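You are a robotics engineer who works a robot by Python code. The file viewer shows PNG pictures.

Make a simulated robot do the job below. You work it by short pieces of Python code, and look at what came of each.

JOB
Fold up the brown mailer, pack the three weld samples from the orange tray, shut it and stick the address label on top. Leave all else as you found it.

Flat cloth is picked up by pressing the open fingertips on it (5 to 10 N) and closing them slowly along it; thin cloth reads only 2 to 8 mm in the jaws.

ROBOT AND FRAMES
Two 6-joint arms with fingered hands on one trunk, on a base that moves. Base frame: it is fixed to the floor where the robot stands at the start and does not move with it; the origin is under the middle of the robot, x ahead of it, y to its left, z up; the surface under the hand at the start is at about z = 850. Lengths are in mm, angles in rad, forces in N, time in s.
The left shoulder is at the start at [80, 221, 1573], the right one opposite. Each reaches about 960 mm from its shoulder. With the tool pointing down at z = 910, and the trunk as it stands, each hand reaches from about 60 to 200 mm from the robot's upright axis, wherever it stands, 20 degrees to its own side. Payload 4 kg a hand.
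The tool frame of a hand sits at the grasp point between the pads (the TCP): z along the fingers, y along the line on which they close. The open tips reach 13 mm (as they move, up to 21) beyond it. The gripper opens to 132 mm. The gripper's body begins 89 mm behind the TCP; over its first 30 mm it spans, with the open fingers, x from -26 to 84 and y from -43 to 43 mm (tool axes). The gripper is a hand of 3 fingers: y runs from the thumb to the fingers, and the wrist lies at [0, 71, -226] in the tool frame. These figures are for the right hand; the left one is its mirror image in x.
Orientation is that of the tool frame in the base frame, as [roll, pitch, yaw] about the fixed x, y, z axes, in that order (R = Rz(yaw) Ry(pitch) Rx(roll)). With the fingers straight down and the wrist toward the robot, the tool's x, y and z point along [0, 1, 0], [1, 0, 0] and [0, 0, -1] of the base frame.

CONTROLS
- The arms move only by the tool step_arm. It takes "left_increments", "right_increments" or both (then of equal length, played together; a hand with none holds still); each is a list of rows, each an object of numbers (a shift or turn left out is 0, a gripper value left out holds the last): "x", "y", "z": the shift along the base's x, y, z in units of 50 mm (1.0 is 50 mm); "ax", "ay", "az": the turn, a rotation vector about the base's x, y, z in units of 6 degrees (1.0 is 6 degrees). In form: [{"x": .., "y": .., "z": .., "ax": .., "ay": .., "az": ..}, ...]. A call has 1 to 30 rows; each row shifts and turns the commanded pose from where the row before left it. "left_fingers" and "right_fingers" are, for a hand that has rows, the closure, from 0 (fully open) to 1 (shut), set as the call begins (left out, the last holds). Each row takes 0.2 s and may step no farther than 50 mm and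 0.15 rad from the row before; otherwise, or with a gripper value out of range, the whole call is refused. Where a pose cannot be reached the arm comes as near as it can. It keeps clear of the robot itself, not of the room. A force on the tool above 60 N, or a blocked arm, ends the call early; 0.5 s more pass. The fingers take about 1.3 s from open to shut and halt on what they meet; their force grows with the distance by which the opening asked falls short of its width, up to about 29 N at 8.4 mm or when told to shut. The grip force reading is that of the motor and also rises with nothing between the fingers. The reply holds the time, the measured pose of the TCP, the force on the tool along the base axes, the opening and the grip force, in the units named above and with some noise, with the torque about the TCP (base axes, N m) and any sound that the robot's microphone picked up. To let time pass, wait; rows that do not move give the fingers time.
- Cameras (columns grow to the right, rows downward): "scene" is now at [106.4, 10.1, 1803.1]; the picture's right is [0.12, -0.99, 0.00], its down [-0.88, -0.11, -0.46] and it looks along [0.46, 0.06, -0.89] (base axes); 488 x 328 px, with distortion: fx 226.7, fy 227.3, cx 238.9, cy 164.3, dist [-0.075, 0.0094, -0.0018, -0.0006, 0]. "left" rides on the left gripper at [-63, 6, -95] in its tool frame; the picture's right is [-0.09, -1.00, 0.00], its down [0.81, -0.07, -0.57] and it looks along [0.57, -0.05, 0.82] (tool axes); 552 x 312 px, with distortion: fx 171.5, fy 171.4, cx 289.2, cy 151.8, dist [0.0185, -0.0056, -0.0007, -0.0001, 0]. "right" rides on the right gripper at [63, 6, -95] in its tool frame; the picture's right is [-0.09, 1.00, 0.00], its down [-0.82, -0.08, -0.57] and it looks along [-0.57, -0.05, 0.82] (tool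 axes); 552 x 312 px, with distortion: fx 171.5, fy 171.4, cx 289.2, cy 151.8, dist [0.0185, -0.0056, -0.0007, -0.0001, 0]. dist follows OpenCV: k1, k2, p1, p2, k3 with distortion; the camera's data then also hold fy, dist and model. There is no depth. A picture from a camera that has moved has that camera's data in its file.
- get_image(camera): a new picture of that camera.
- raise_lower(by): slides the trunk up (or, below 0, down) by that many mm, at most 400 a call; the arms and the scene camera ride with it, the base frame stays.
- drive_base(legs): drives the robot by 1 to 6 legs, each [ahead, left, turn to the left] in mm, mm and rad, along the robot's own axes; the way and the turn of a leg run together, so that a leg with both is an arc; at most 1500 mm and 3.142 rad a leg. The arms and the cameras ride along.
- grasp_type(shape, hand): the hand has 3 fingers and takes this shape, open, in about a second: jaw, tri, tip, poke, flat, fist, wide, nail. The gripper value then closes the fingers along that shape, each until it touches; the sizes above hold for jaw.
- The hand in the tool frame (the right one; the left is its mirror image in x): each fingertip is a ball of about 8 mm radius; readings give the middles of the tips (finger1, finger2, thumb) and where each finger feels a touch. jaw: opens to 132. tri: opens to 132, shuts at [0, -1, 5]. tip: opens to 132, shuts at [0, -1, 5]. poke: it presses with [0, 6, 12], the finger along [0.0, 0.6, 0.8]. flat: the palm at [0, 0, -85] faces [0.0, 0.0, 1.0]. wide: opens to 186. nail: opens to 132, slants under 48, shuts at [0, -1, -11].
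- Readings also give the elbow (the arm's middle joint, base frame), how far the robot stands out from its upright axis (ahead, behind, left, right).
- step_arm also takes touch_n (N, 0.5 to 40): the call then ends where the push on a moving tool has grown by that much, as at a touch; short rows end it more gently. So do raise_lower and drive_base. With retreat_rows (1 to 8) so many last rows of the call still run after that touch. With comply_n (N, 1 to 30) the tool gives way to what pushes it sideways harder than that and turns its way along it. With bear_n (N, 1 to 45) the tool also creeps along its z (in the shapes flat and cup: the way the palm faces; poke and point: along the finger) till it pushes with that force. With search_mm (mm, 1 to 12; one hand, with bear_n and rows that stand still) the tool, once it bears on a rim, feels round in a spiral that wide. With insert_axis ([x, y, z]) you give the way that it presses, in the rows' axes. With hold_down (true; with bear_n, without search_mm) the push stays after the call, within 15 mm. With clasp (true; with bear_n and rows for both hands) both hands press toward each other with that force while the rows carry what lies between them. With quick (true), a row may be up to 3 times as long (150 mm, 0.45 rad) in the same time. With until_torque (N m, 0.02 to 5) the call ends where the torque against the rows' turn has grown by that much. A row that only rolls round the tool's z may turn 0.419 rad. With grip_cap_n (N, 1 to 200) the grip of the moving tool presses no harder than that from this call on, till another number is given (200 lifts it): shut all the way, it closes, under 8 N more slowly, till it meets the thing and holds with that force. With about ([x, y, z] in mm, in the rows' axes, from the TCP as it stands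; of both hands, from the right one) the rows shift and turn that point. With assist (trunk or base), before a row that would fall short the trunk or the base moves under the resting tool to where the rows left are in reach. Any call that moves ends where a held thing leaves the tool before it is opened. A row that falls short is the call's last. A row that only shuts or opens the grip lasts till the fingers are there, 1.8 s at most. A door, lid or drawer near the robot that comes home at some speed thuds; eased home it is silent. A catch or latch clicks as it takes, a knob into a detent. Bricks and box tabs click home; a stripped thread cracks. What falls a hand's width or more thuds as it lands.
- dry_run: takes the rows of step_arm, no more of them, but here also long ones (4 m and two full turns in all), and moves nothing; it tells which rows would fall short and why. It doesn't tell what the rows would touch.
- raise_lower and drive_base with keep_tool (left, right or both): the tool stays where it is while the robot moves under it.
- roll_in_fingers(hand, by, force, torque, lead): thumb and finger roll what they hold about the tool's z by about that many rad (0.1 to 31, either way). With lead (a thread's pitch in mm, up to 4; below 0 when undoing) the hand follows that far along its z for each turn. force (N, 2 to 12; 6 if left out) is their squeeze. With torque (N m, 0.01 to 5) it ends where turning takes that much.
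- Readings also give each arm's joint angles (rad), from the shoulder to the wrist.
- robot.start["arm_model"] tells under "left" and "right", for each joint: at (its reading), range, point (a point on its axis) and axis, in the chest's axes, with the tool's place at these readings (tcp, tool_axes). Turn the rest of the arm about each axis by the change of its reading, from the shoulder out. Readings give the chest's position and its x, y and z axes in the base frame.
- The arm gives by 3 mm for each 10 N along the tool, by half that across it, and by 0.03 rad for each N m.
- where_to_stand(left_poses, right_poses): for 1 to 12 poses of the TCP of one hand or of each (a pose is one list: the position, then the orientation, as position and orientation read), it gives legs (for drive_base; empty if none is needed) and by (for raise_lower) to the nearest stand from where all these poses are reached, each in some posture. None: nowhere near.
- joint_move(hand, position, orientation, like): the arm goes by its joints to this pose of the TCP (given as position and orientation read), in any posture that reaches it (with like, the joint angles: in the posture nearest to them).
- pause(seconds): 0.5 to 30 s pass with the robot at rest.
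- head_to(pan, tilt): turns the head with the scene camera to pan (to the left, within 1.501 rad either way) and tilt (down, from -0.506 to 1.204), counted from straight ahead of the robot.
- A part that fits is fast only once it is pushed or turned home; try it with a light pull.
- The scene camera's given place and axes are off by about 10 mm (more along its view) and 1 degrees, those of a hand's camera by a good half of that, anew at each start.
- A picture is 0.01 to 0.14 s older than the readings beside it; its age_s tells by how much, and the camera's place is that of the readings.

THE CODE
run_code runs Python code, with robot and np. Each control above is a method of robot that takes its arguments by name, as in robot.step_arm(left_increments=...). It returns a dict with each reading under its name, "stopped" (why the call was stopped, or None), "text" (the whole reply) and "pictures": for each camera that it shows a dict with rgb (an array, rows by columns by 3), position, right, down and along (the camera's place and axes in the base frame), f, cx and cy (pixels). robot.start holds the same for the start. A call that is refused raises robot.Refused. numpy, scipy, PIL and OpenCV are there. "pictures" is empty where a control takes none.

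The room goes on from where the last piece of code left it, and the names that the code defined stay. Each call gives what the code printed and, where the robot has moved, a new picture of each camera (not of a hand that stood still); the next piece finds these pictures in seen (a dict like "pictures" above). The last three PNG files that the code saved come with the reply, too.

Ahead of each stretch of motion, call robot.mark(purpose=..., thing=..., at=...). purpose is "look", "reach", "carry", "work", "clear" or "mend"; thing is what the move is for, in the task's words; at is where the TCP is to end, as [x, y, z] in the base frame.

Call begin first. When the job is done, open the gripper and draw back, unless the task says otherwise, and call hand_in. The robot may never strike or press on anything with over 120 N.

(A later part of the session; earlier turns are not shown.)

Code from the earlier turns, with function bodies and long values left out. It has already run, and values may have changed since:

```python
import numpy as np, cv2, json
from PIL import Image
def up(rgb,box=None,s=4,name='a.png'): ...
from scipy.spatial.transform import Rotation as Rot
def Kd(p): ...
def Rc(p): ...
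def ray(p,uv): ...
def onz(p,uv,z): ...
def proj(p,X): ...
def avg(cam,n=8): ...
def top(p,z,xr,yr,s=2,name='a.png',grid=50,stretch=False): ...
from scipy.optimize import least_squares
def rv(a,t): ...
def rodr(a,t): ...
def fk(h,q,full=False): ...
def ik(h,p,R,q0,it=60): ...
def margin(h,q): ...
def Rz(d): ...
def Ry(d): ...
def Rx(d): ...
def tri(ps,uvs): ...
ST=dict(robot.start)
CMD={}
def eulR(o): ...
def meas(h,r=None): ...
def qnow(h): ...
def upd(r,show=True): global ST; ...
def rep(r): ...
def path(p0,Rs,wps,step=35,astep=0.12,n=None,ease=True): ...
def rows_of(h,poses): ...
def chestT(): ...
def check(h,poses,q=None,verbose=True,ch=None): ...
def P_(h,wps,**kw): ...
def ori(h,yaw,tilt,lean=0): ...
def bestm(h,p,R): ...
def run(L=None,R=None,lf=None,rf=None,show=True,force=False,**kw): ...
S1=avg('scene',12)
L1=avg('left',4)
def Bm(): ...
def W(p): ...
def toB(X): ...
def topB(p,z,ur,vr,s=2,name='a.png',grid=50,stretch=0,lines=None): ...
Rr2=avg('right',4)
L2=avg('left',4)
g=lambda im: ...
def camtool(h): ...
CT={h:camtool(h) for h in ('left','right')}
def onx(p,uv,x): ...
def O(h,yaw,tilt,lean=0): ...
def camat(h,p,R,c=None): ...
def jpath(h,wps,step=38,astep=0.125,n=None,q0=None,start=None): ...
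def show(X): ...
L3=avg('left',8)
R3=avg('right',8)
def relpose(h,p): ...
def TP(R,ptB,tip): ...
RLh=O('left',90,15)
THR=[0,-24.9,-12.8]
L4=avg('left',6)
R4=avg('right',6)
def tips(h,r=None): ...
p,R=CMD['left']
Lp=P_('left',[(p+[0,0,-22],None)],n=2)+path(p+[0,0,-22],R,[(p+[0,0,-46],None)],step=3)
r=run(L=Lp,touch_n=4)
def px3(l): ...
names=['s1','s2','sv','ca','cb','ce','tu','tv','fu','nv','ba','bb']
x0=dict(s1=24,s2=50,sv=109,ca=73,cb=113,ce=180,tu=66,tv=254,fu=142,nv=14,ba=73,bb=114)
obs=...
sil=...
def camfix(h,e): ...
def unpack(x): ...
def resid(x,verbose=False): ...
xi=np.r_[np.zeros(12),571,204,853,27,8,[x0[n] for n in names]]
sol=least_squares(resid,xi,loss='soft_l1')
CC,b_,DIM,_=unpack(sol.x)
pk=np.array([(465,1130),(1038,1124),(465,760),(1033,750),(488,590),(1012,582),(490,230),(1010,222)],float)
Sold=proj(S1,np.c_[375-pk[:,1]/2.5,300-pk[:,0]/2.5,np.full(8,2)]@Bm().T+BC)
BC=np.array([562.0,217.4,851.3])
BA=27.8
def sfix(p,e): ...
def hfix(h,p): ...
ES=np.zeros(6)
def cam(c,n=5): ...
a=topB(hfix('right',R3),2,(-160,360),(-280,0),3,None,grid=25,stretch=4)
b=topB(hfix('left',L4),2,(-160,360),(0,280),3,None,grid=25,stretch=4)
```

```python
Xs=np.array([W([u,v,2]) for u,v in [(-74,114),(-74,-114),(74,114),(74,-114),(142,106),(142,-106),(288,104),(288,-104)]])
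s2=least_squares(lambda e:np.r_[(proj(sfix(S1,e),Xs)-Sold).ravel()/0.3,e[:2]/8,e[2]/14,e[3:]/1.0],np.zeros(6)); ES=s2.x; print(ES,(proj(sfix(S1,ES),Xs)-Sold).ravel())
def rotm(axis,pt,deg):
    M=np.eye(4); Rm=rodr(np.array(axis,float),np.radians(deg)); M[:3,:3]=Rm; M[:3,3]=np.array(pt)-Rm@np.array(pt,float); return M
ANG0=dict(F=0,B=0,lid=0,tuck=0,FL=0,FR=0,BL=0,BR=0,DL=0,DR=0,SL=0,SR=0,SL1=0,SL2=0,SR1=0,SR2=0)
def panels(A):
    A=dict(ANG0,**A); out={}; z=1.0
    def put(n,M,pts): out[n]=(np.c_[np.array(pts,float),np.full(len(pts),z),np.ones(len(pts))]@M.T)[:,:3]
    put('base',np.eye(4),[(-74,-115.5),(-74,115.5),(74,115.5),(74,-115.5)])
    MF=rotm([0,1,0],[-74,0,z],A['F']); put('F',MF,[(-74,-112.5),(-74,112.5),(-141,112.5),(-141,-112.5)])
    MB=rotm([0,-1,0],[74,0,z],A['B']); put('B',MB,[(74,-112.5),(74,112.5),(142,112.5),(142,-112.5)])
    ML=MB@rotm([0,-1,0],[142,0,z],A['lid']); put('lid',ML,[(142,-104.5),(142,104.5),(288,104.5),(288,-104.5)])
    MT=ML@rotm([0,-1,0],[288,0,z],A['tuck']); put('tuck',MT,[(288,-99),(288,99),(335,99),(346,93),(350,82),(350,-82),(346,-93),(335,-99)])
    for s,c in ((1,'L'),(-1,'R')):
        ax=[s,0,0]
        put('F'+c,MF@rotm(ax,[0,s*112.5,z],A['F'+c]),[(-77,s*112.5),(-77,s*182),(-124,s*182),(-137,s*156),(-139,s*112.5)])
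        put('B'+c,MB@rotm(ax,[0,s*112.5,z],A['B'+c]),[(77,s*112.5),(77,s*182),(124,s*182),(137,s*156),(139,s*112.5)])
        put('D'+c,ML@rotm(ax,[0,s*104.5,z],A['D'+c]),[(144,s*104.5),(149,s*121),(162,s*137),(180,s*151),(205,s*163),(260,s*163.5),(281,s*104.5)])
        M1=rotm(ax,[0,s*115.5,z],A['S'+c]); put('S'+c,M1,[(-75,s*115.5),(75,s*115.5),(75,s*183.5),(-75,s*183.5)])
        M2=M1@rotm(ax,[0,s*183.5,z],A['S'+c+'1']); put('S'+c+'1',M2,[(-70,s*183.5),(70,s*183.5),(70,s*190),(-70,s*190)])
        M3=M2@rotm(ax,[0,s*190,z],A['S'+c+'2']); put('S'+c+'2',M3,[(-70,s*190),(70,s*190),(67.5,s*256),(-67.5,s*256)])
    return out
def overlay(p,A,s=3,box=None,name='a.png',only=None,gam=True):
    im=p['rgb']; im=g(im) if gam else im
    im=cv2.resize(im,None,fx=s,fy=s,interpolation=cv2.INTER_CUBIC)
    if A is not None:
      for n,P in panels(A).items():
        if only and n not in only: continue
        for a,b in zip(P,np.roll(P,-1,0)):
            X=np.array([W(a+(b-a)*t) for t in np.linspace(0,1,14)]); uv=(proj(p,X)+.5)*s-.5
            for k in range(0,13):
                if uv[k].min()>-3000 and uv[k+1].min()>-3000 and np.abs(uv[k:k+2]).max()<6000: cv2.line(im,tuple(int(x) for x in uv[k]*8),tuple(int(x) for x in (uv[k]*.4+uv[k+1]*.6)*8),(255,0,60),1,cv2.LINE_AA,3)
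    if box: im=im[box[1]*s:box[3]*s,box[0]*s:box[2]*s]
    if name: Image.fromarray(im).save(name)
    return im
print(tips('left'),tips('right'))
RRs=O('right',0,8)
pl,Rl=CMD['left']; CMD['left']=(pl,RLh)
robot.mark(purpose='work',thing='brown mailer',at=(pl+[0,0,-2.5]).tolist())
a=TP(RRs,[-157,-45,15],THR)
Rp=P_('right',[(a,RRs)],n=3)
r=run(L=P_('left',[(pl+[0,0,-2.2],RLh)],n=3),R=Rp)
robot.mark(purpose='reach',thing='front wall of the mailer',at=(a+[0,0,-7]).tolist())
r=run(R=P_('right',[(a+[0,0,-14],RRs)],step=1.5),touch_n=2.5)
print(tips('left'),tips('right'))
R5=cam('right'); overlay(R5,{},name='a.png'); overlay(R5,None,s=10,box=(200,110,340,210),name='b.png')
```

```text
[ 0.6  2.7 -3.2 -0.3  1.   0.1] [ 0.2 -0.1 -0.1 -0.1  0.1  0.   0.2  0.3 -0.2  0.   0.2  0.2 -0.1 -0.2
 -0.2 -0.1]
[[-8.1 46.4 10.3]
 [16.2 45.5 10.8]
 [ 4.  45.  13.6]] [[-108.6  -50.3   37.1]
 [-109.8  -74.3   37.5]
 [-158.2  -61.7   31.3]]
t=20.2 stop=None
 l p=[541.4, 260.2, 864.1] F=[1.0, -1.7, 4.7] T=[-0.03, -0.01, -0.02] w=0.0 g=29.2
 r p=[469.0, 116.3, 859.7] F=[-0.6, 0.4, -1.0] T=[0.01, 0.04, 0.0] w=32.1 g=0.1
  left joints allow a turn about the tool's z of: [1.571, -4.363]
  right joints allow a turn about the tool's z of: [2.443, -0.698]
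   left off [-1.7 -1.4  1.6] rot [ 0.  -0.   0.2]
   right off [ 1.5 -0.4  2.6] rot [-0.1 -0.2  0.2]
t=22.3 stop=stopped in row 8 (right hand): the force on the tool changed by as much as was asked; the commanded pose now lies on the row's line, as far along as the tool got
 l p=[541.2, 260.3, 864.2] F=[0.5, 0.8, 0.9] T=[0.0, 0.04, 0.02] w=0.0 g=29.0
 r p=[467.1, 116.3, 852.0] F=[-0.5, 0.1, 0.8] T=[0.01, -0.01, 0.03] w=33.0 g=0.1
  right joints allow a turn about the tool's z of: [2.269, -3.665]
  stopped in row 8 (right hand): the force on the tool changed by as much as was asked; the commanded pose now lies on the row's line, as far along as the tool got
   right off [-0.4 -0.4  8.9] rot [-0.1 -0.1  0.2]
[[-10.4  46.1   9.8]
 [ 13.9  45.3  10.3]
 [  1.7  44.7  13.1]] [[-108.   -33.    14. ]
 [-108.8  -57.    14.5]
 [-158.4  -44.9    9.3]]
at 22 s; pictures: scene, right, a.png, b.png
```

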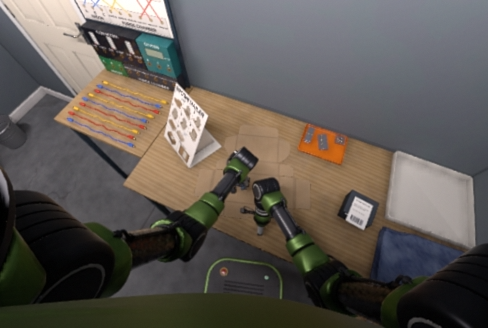

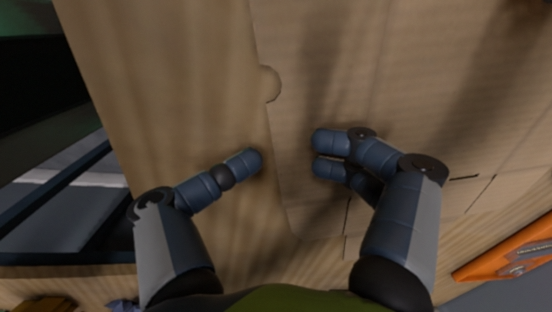

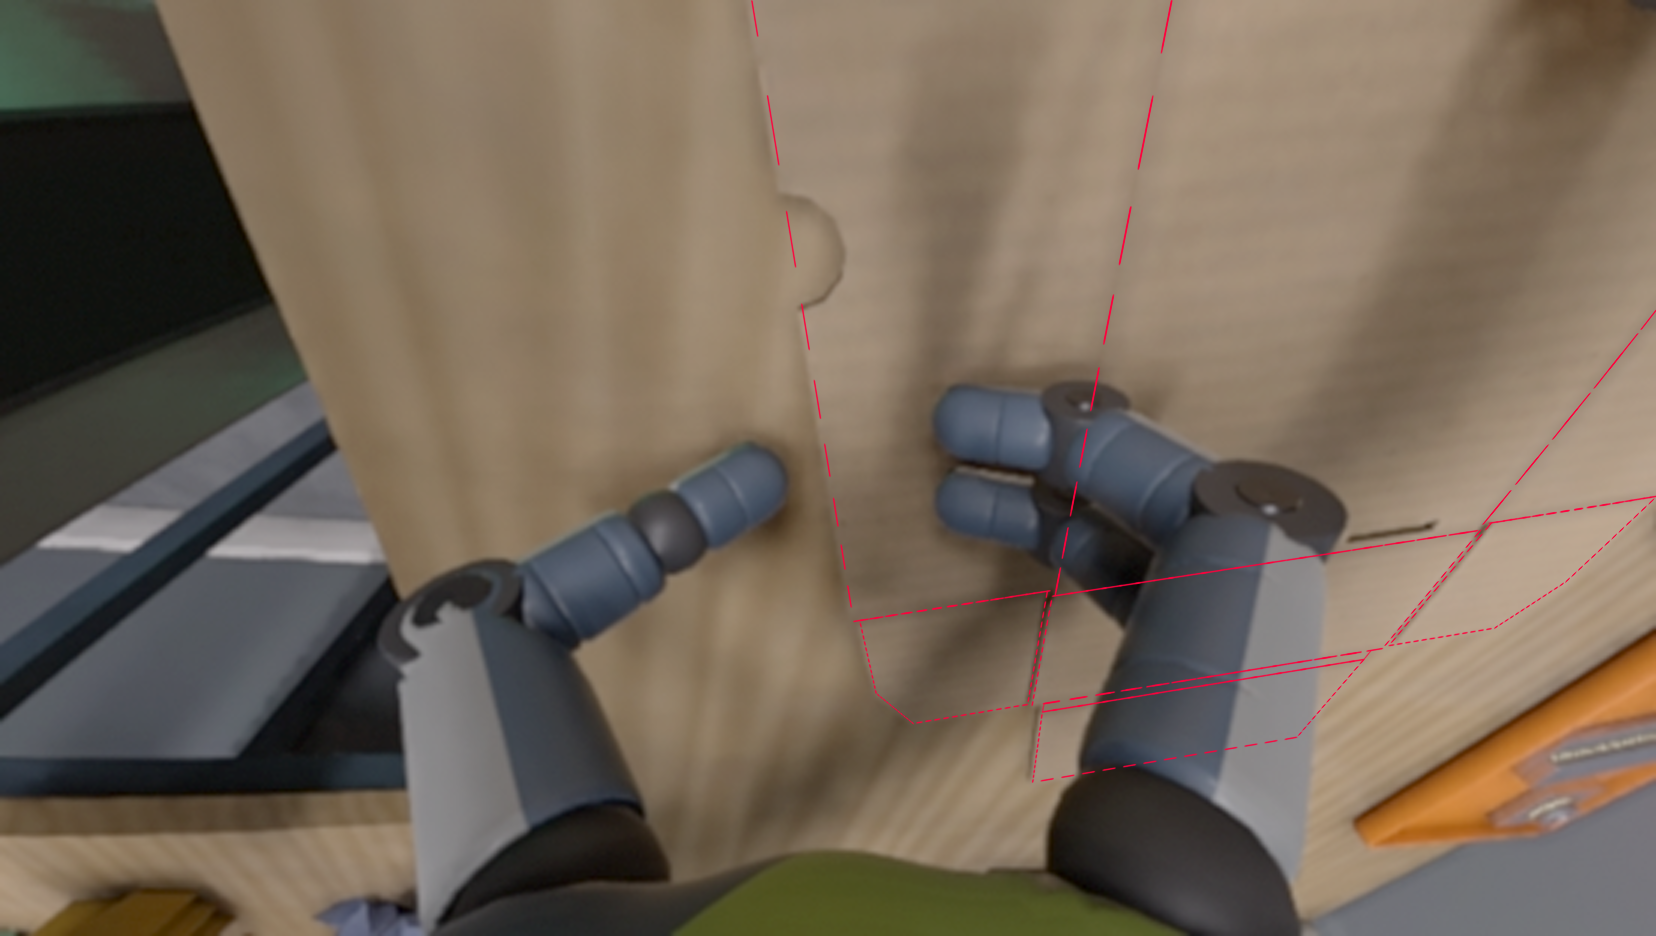

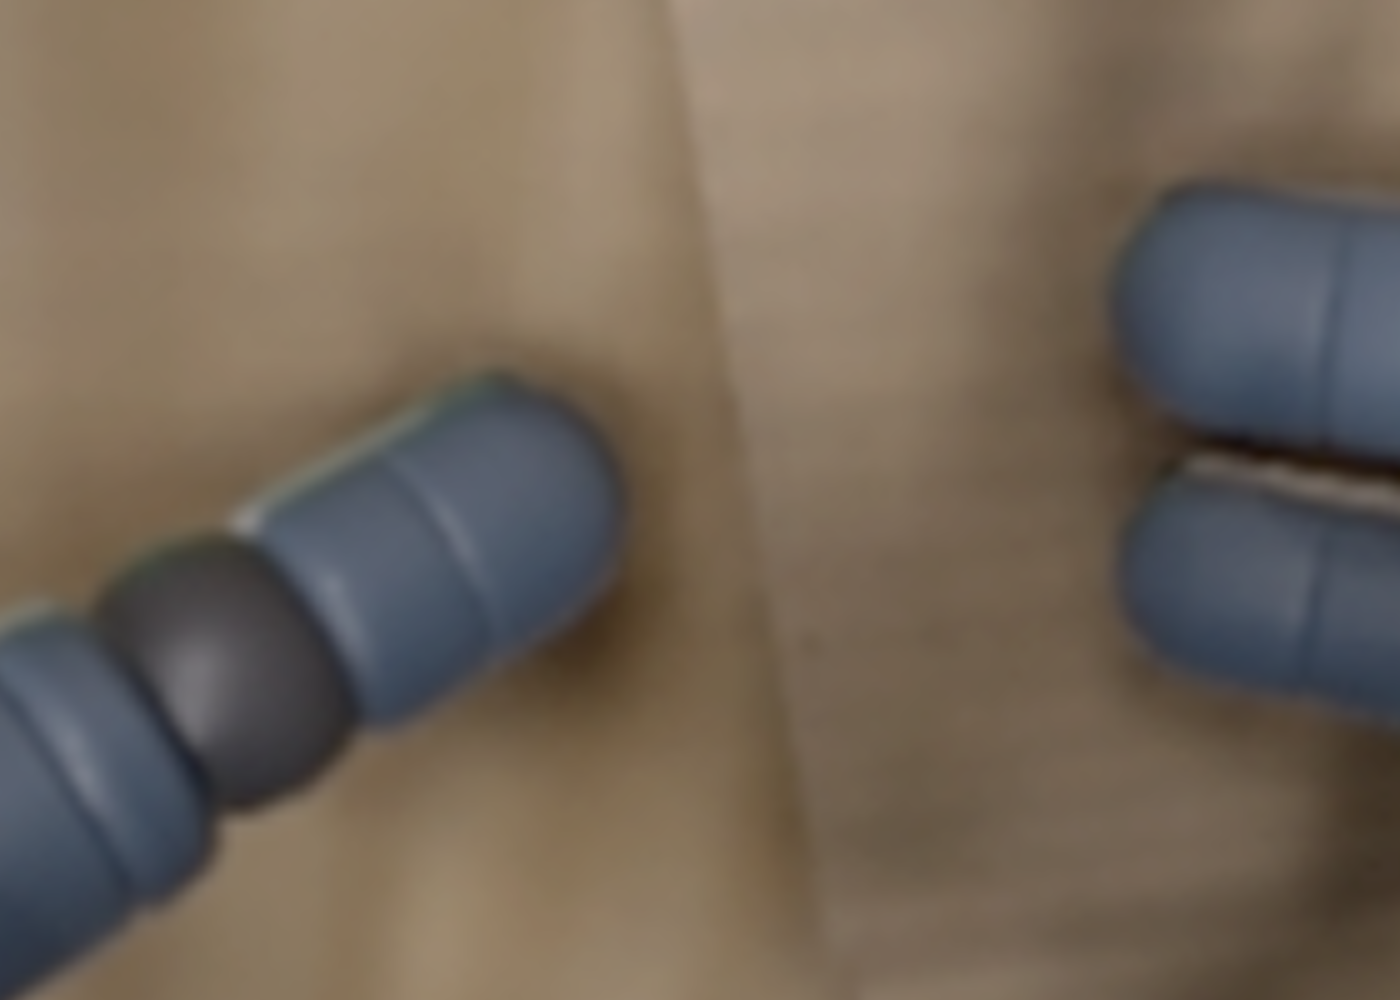

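```python
def FB(h): return np.array(ST[h+'_contact_force'])@Bm()
def stat():
    for h in ('left','right'): print(h,'tips',tips(h).round(1).tolist(),'F_B',FB(h))
def dB(d): return Bm()@np.array(d,float)
def hold(h,n=8,rows=3):
    r=upd(robot.step_arm(**{h+'_increments':[{}]*rows},bear_n=n,hold_down=True)); CMD[h]=(meas(h)[0],CMD[h][1]); return r
robot.mark(purpose='work',thing='brown mailer',at=meas('left')[0].tolist())
hold('left',8)
p,_=CMD['right']; CMD['right']=(p,RRs)
robot.mark(purpose='work',thing='front wall of the mailer',at=(p+dB([18,0,0])).tolist())
r=run(R=P_('right',[(p+dB([18,0,0]),RRs)],step=3),bear_n=2.5)
stat()
R5=cam('right'); overlay(R5,{},name='a.png'); overlay(R5,None,s=10,box=(200,110,340,210),name='b.png')
```

```text
t=23.6 stop=None
 l p=[542.0, 259.9, 864.3] F=[-1.2, -0.1, 8.1] T=[0.0, 0.03, -0.03] w=0.0 g=28.3
 r p=[466.6, 116.0, 852.0] F=[0.0, 0.1, -0.2] T=[0.01, -0.02, 0.02] w=33.0 g=0.1
  left_mean force: [-1.95, -0.56, 6.95]
  left_still pressing with: 8
  right_mean force: [0.01, -0.02, 0.1]
  left joints allow a turn about the tool's z of: [1.571, -4.363]
t=25.4 stop=None
 l p=[543.6, 259.8, 864.7] F=[-2.1, 0.2, 7.8] T=[-0.02, 0.01, -0.02] w=0.0 g=29.0
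 r p=[481.5, 122.6, 852.9] F=[-4.3, -2.4, 4.1] T=[-0.07, 0.09, -0.03] w=33.4 g=0.0
  left_still pressing with: 8
  right_touch: [None, None, [-0.1, -25.2, -4.0]]
  right joints allow a turn about the tool's z of: [2.269, -0.524]
   right off [-1.5 -2.1  0.9] rot [-0.4 -0.1  0.3]
left tips [[-8.6, 46.8, 11.7], [14.9, 45.1, 11.8], [3.6, 43.1, 13.6]] F_B [-1.8  1.2  7.8]
right tips [[-92.3, -34.0, 14.8], [-93.0, -58.0, 15.4], [-143.0, -45.6, 9.9]] F_B [-4.9 -0.1  4.1]
at 25 s; pictures: scene, right, a.png, b.png
```

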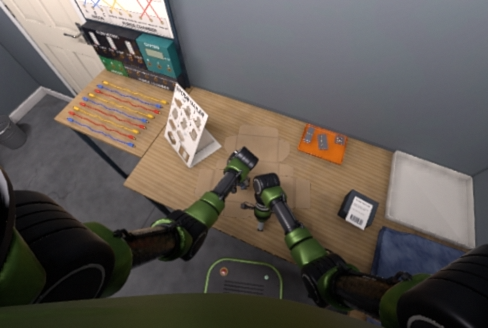

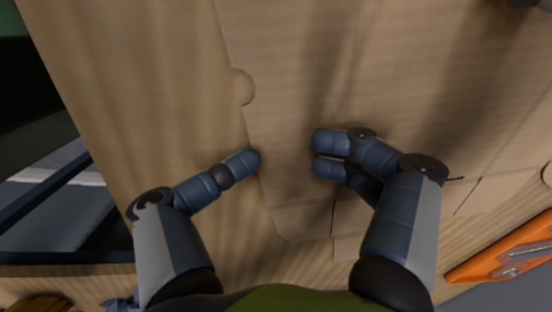

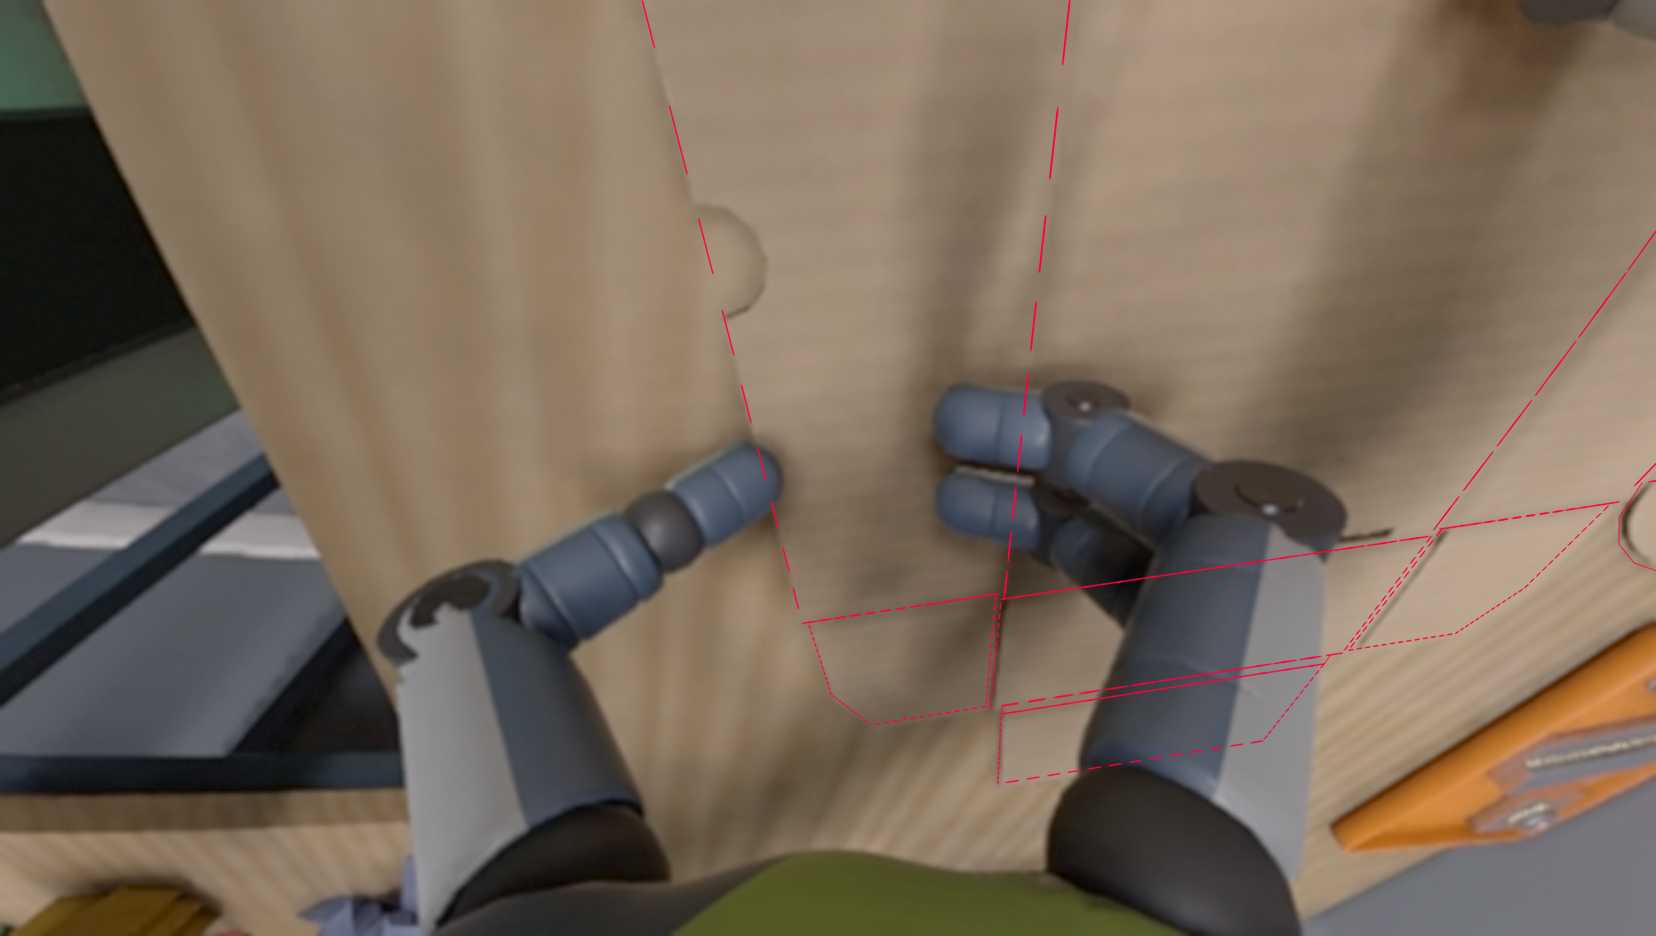

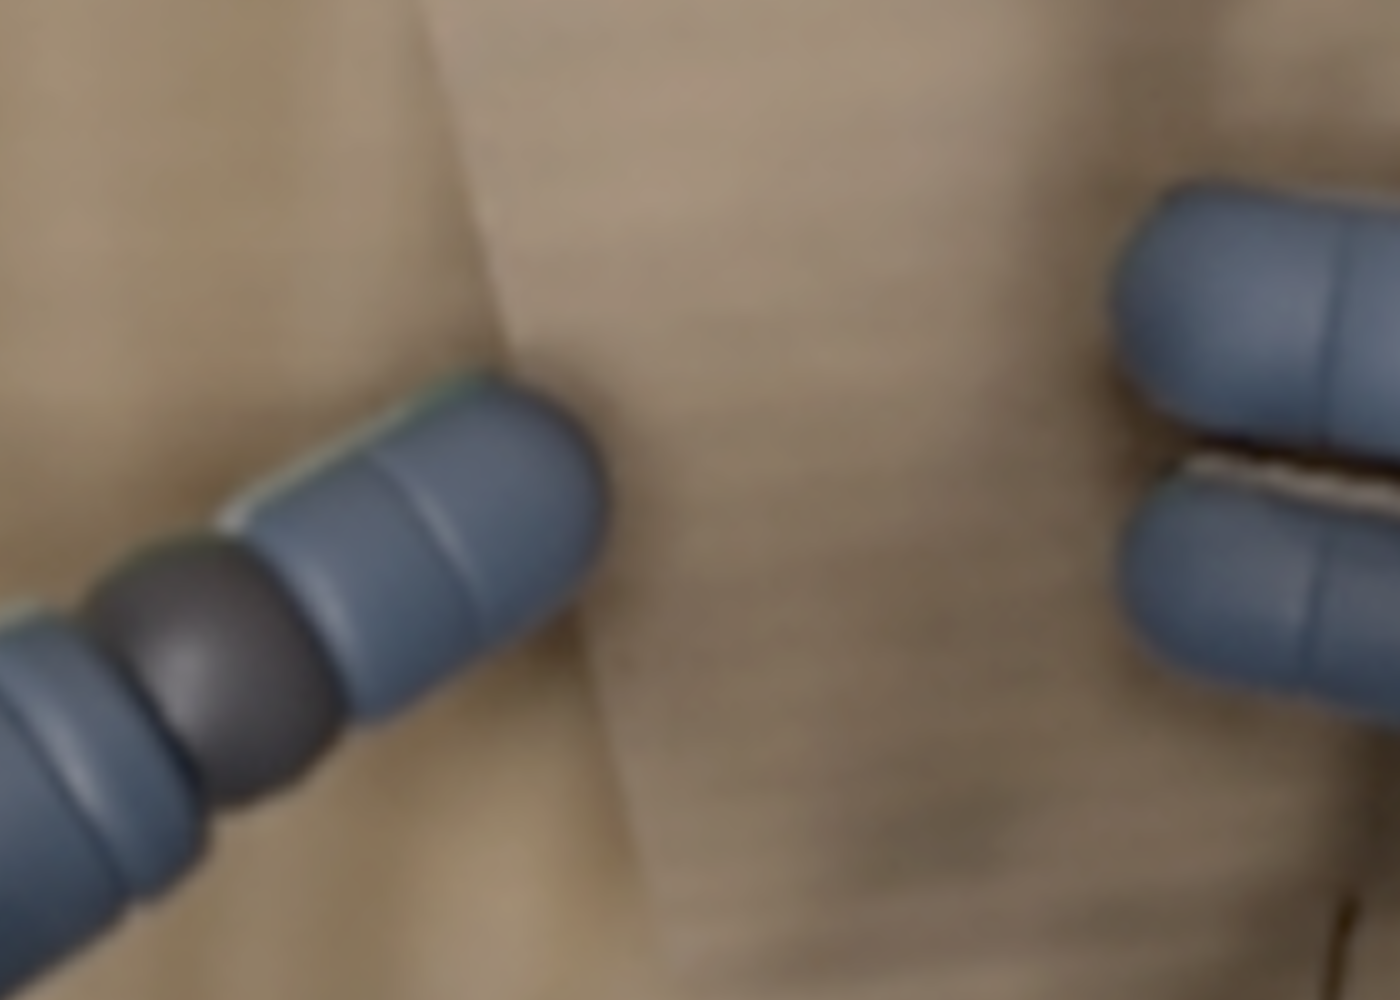

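```python
p,_=CMD['right']; CMD['right']=(p,RRs); pS=p.copy()
def arcF(a,extra=0): a=np.radians(a); return dB([67*(1-np.cos(a))+extra*np.cos(a),0,67*np.sin(a)-extra*np.sin(a)])
Rp=[(pS+arcF(a,e),RRs) for a,e in ((1.5,.6),(4,1),(8,1),(12,1),(16,1),(20,1))]
robot.mark(purpose='work',thing='front wall of the mailer',at=Rp[-1][0].tolist())
r=run(R=Rp)
stat()
R5=cam('right'); overlay(R5,{'F':20},name='a.png'); overlay(R5,None,s=10,box=(200,110,340,210),name='b.png')
```

```text
t=27.0 stop=None
 l p=[543.4, 259.7, 863.5] F=[-0.1, 0.0, 8.6] T=[0.03, -0.02, 0.0] w=0.0 g=29.5
 r p=[488.8, 124.9, 873.9] F=[0.4, -0.6, 0.0] T=[0.0, 0.01, -0.01] w=32.2 g=0.0
  left_still pressing with: 8
  right joints allow a turn about the tool's z of: [2.443, -0.349]
   right off [ 2.9 -0.  -1.6] rot [-0.2 -0.2  0.3]
left tips [[-8.8, 45.1, 10.4], [14.7, 45.1, 10.6], [3.3, 43.1, 12.4]] F_B [-0.1  0.   8.6]
right tips [[-84.8, -35.4, 35.9], [-85.6, -59.4, 36.4], [-134.6, -47.1, 30.3]] F_B [ 0.1 -0.7  0. ]
at 27 s; pictures: scene, right, a.png, b.png
```

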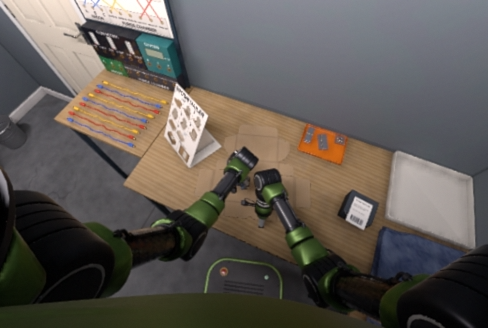

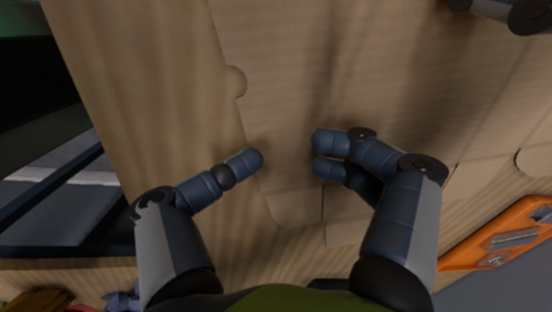

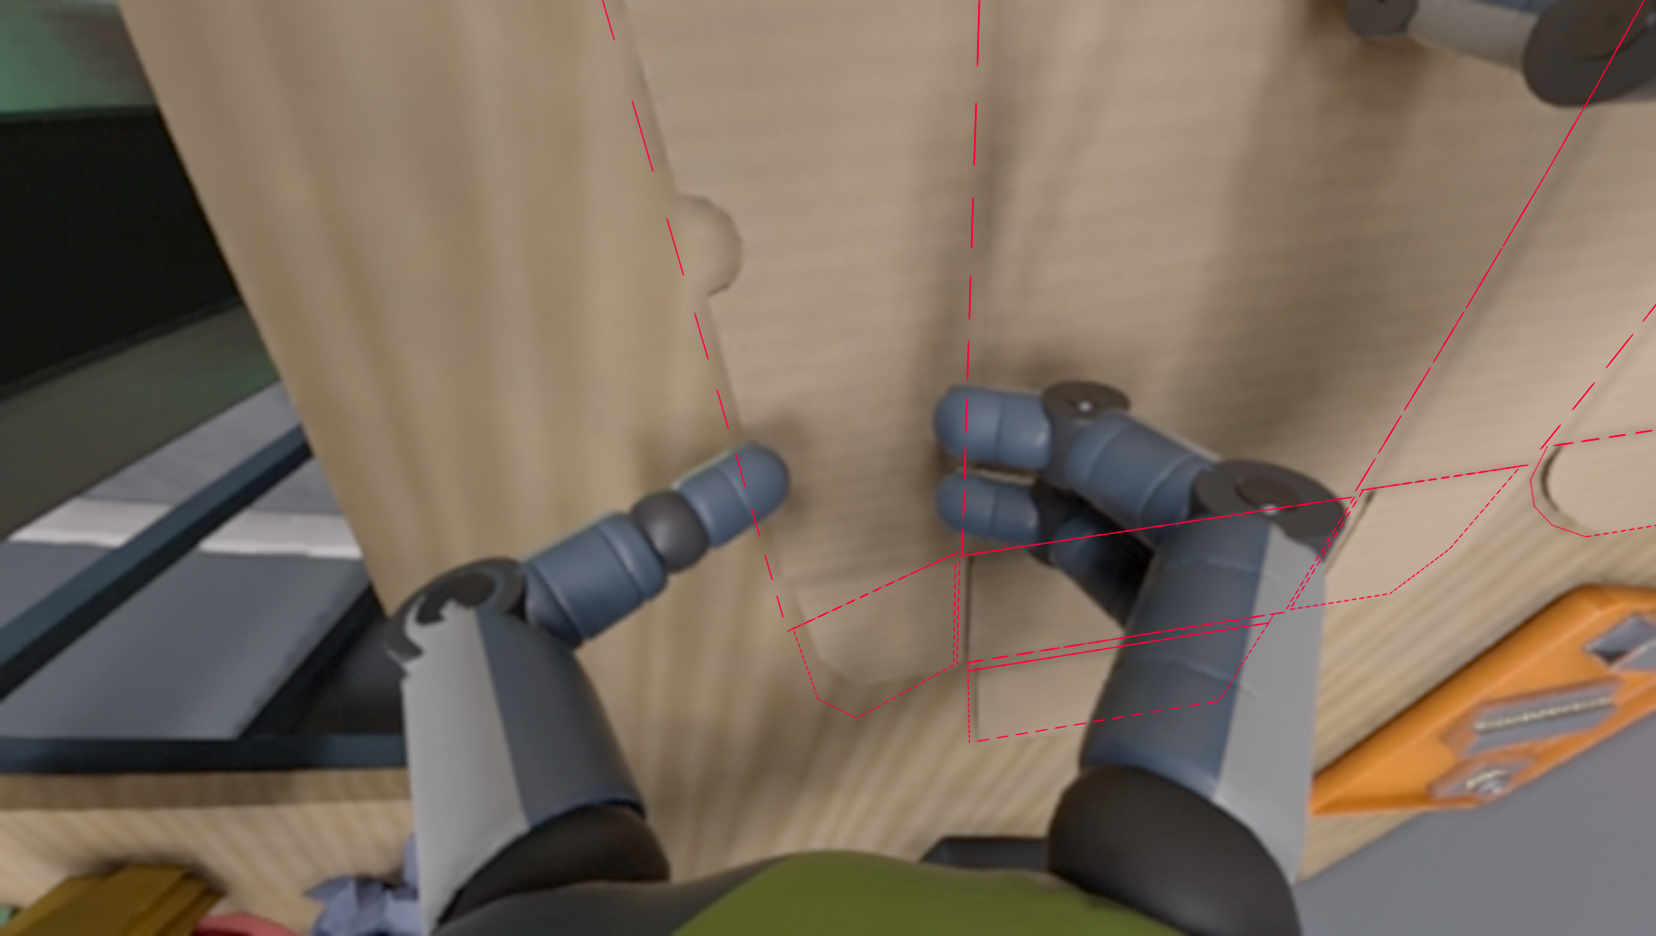

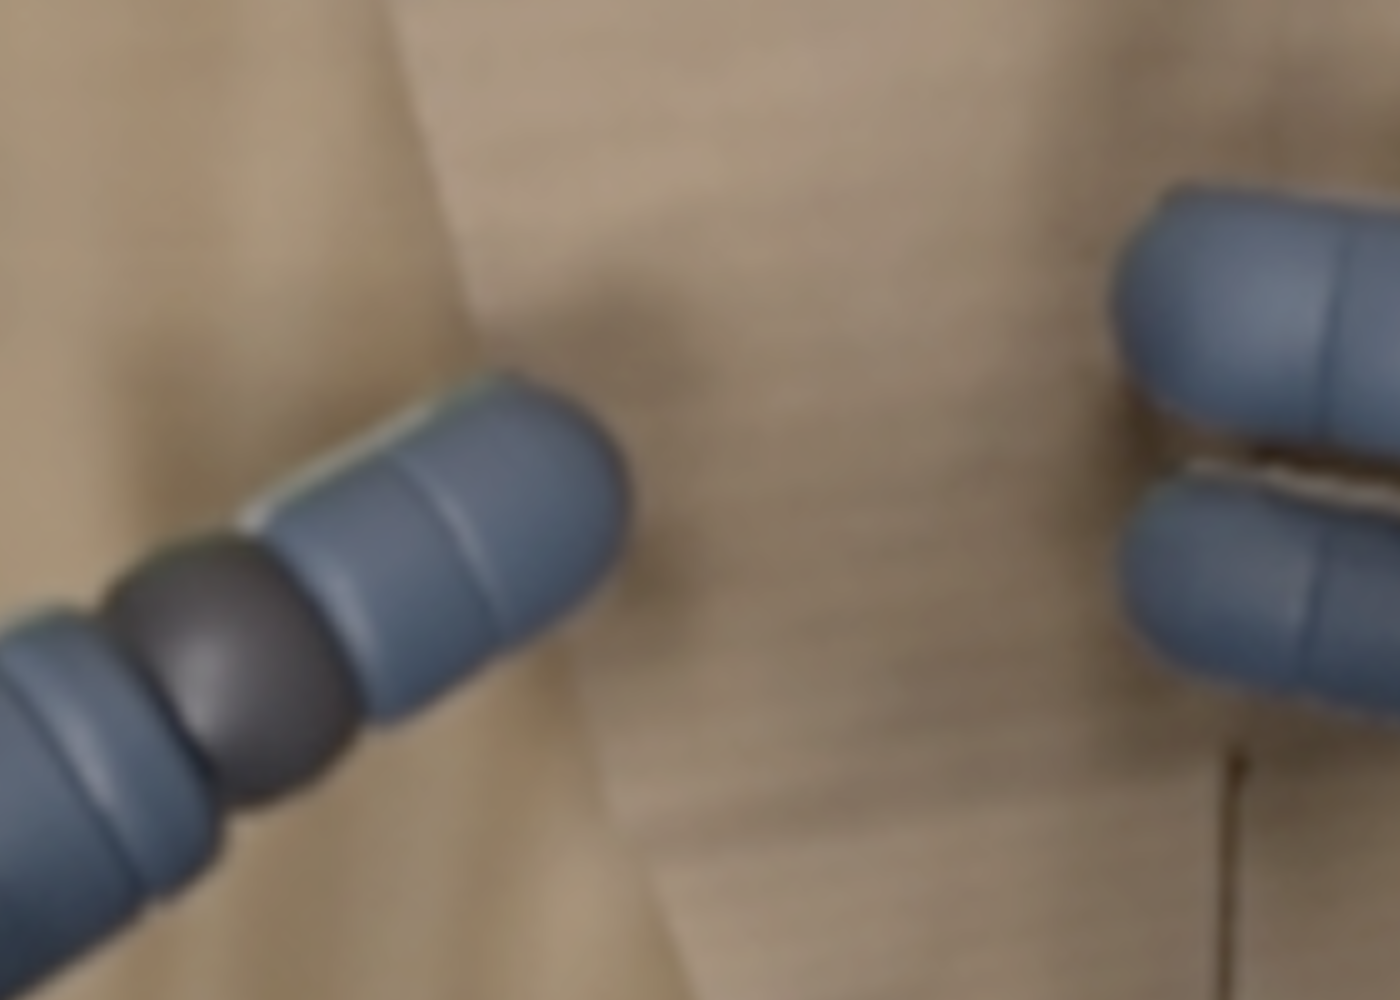

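```python
def crop(p,box,s,gam=0.55):
    im=p['rgbf'][box[1]:box[3],box[0]:box[2]]; im=cv2.resize(im.astype(np.float32),None,fx=s,fy=s,interpolation=cv2.INTER_LANCZOS4)
    return np.clip(255*(np.clip(im,0,255)/255)**gam,0,255).astype(np.uint8)
def ballov(im,h,c,box,s):
    C=CC[h]; w=np.array(c)-C['position']; d=np.linalg.norm(w); w=w/d
    a=np.cross(w,[0,1,0.1]); a/=np.linalg.norm(a); b=np.cross(w,a)
    for t in np.linspace(0,2*np.pi,40):
        X=np.array(c)+8.05*(a*np.cos(t)+b*np.sin(t)); uv=(proj(C,X)[0]-box[:2]+.5)*s
        cv2.circle(im,(int(uv[0]),int(uv[1])),1,(255,0,0),-1)
    return im
T=[]
for p,box,c in ((L1,(375,130,425,175),(0.2,-74.9,4.1)),(L2,(235,122,285,167),(-12,12.3,-19.6)),(L3,(240,103,290,148),None),(L3,(280,122,330,167),None),(L4,(255,108,305,153),(-12,.8,3.4)),(L3,(235,135,285,180),None)):
    im=crop(p,box,11)
    if c: ballov(im,'left',c,np.array(box),11)
    T.append(im)
Image.fromarray(np.vstack([np.hstack(T[:3]),np.hstack(T[3:])])).save('a.png')
# thumb nail corners in the open jaw
for uv,x in (((411.0,144.8),-5),((414.3,150),5)):
    v=ray(CC['left'],uv)[0]; o=CC['left']['position']; X=o+v*(x-o[0])/v[0]; d=X-[0.2,-74.9,4.1]; print(X,d,np.linalg.norm(d[1:]))
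L6=cam('left'); overlay(L6,{},name='b.png')
topB(R5,2,(-160,160),(-280,60),4,'c.png',grid=25,stretch=4)
```

```text
[ -5.  -85.    6.4] [ -5.2 -10.1   2.3] 10.417982992351465
[  5.  -98.9  16.8] [  4.8 -24.   12.7] 27.15302413684575
at 27 s; pictures: a.png, b.png, c.png
```

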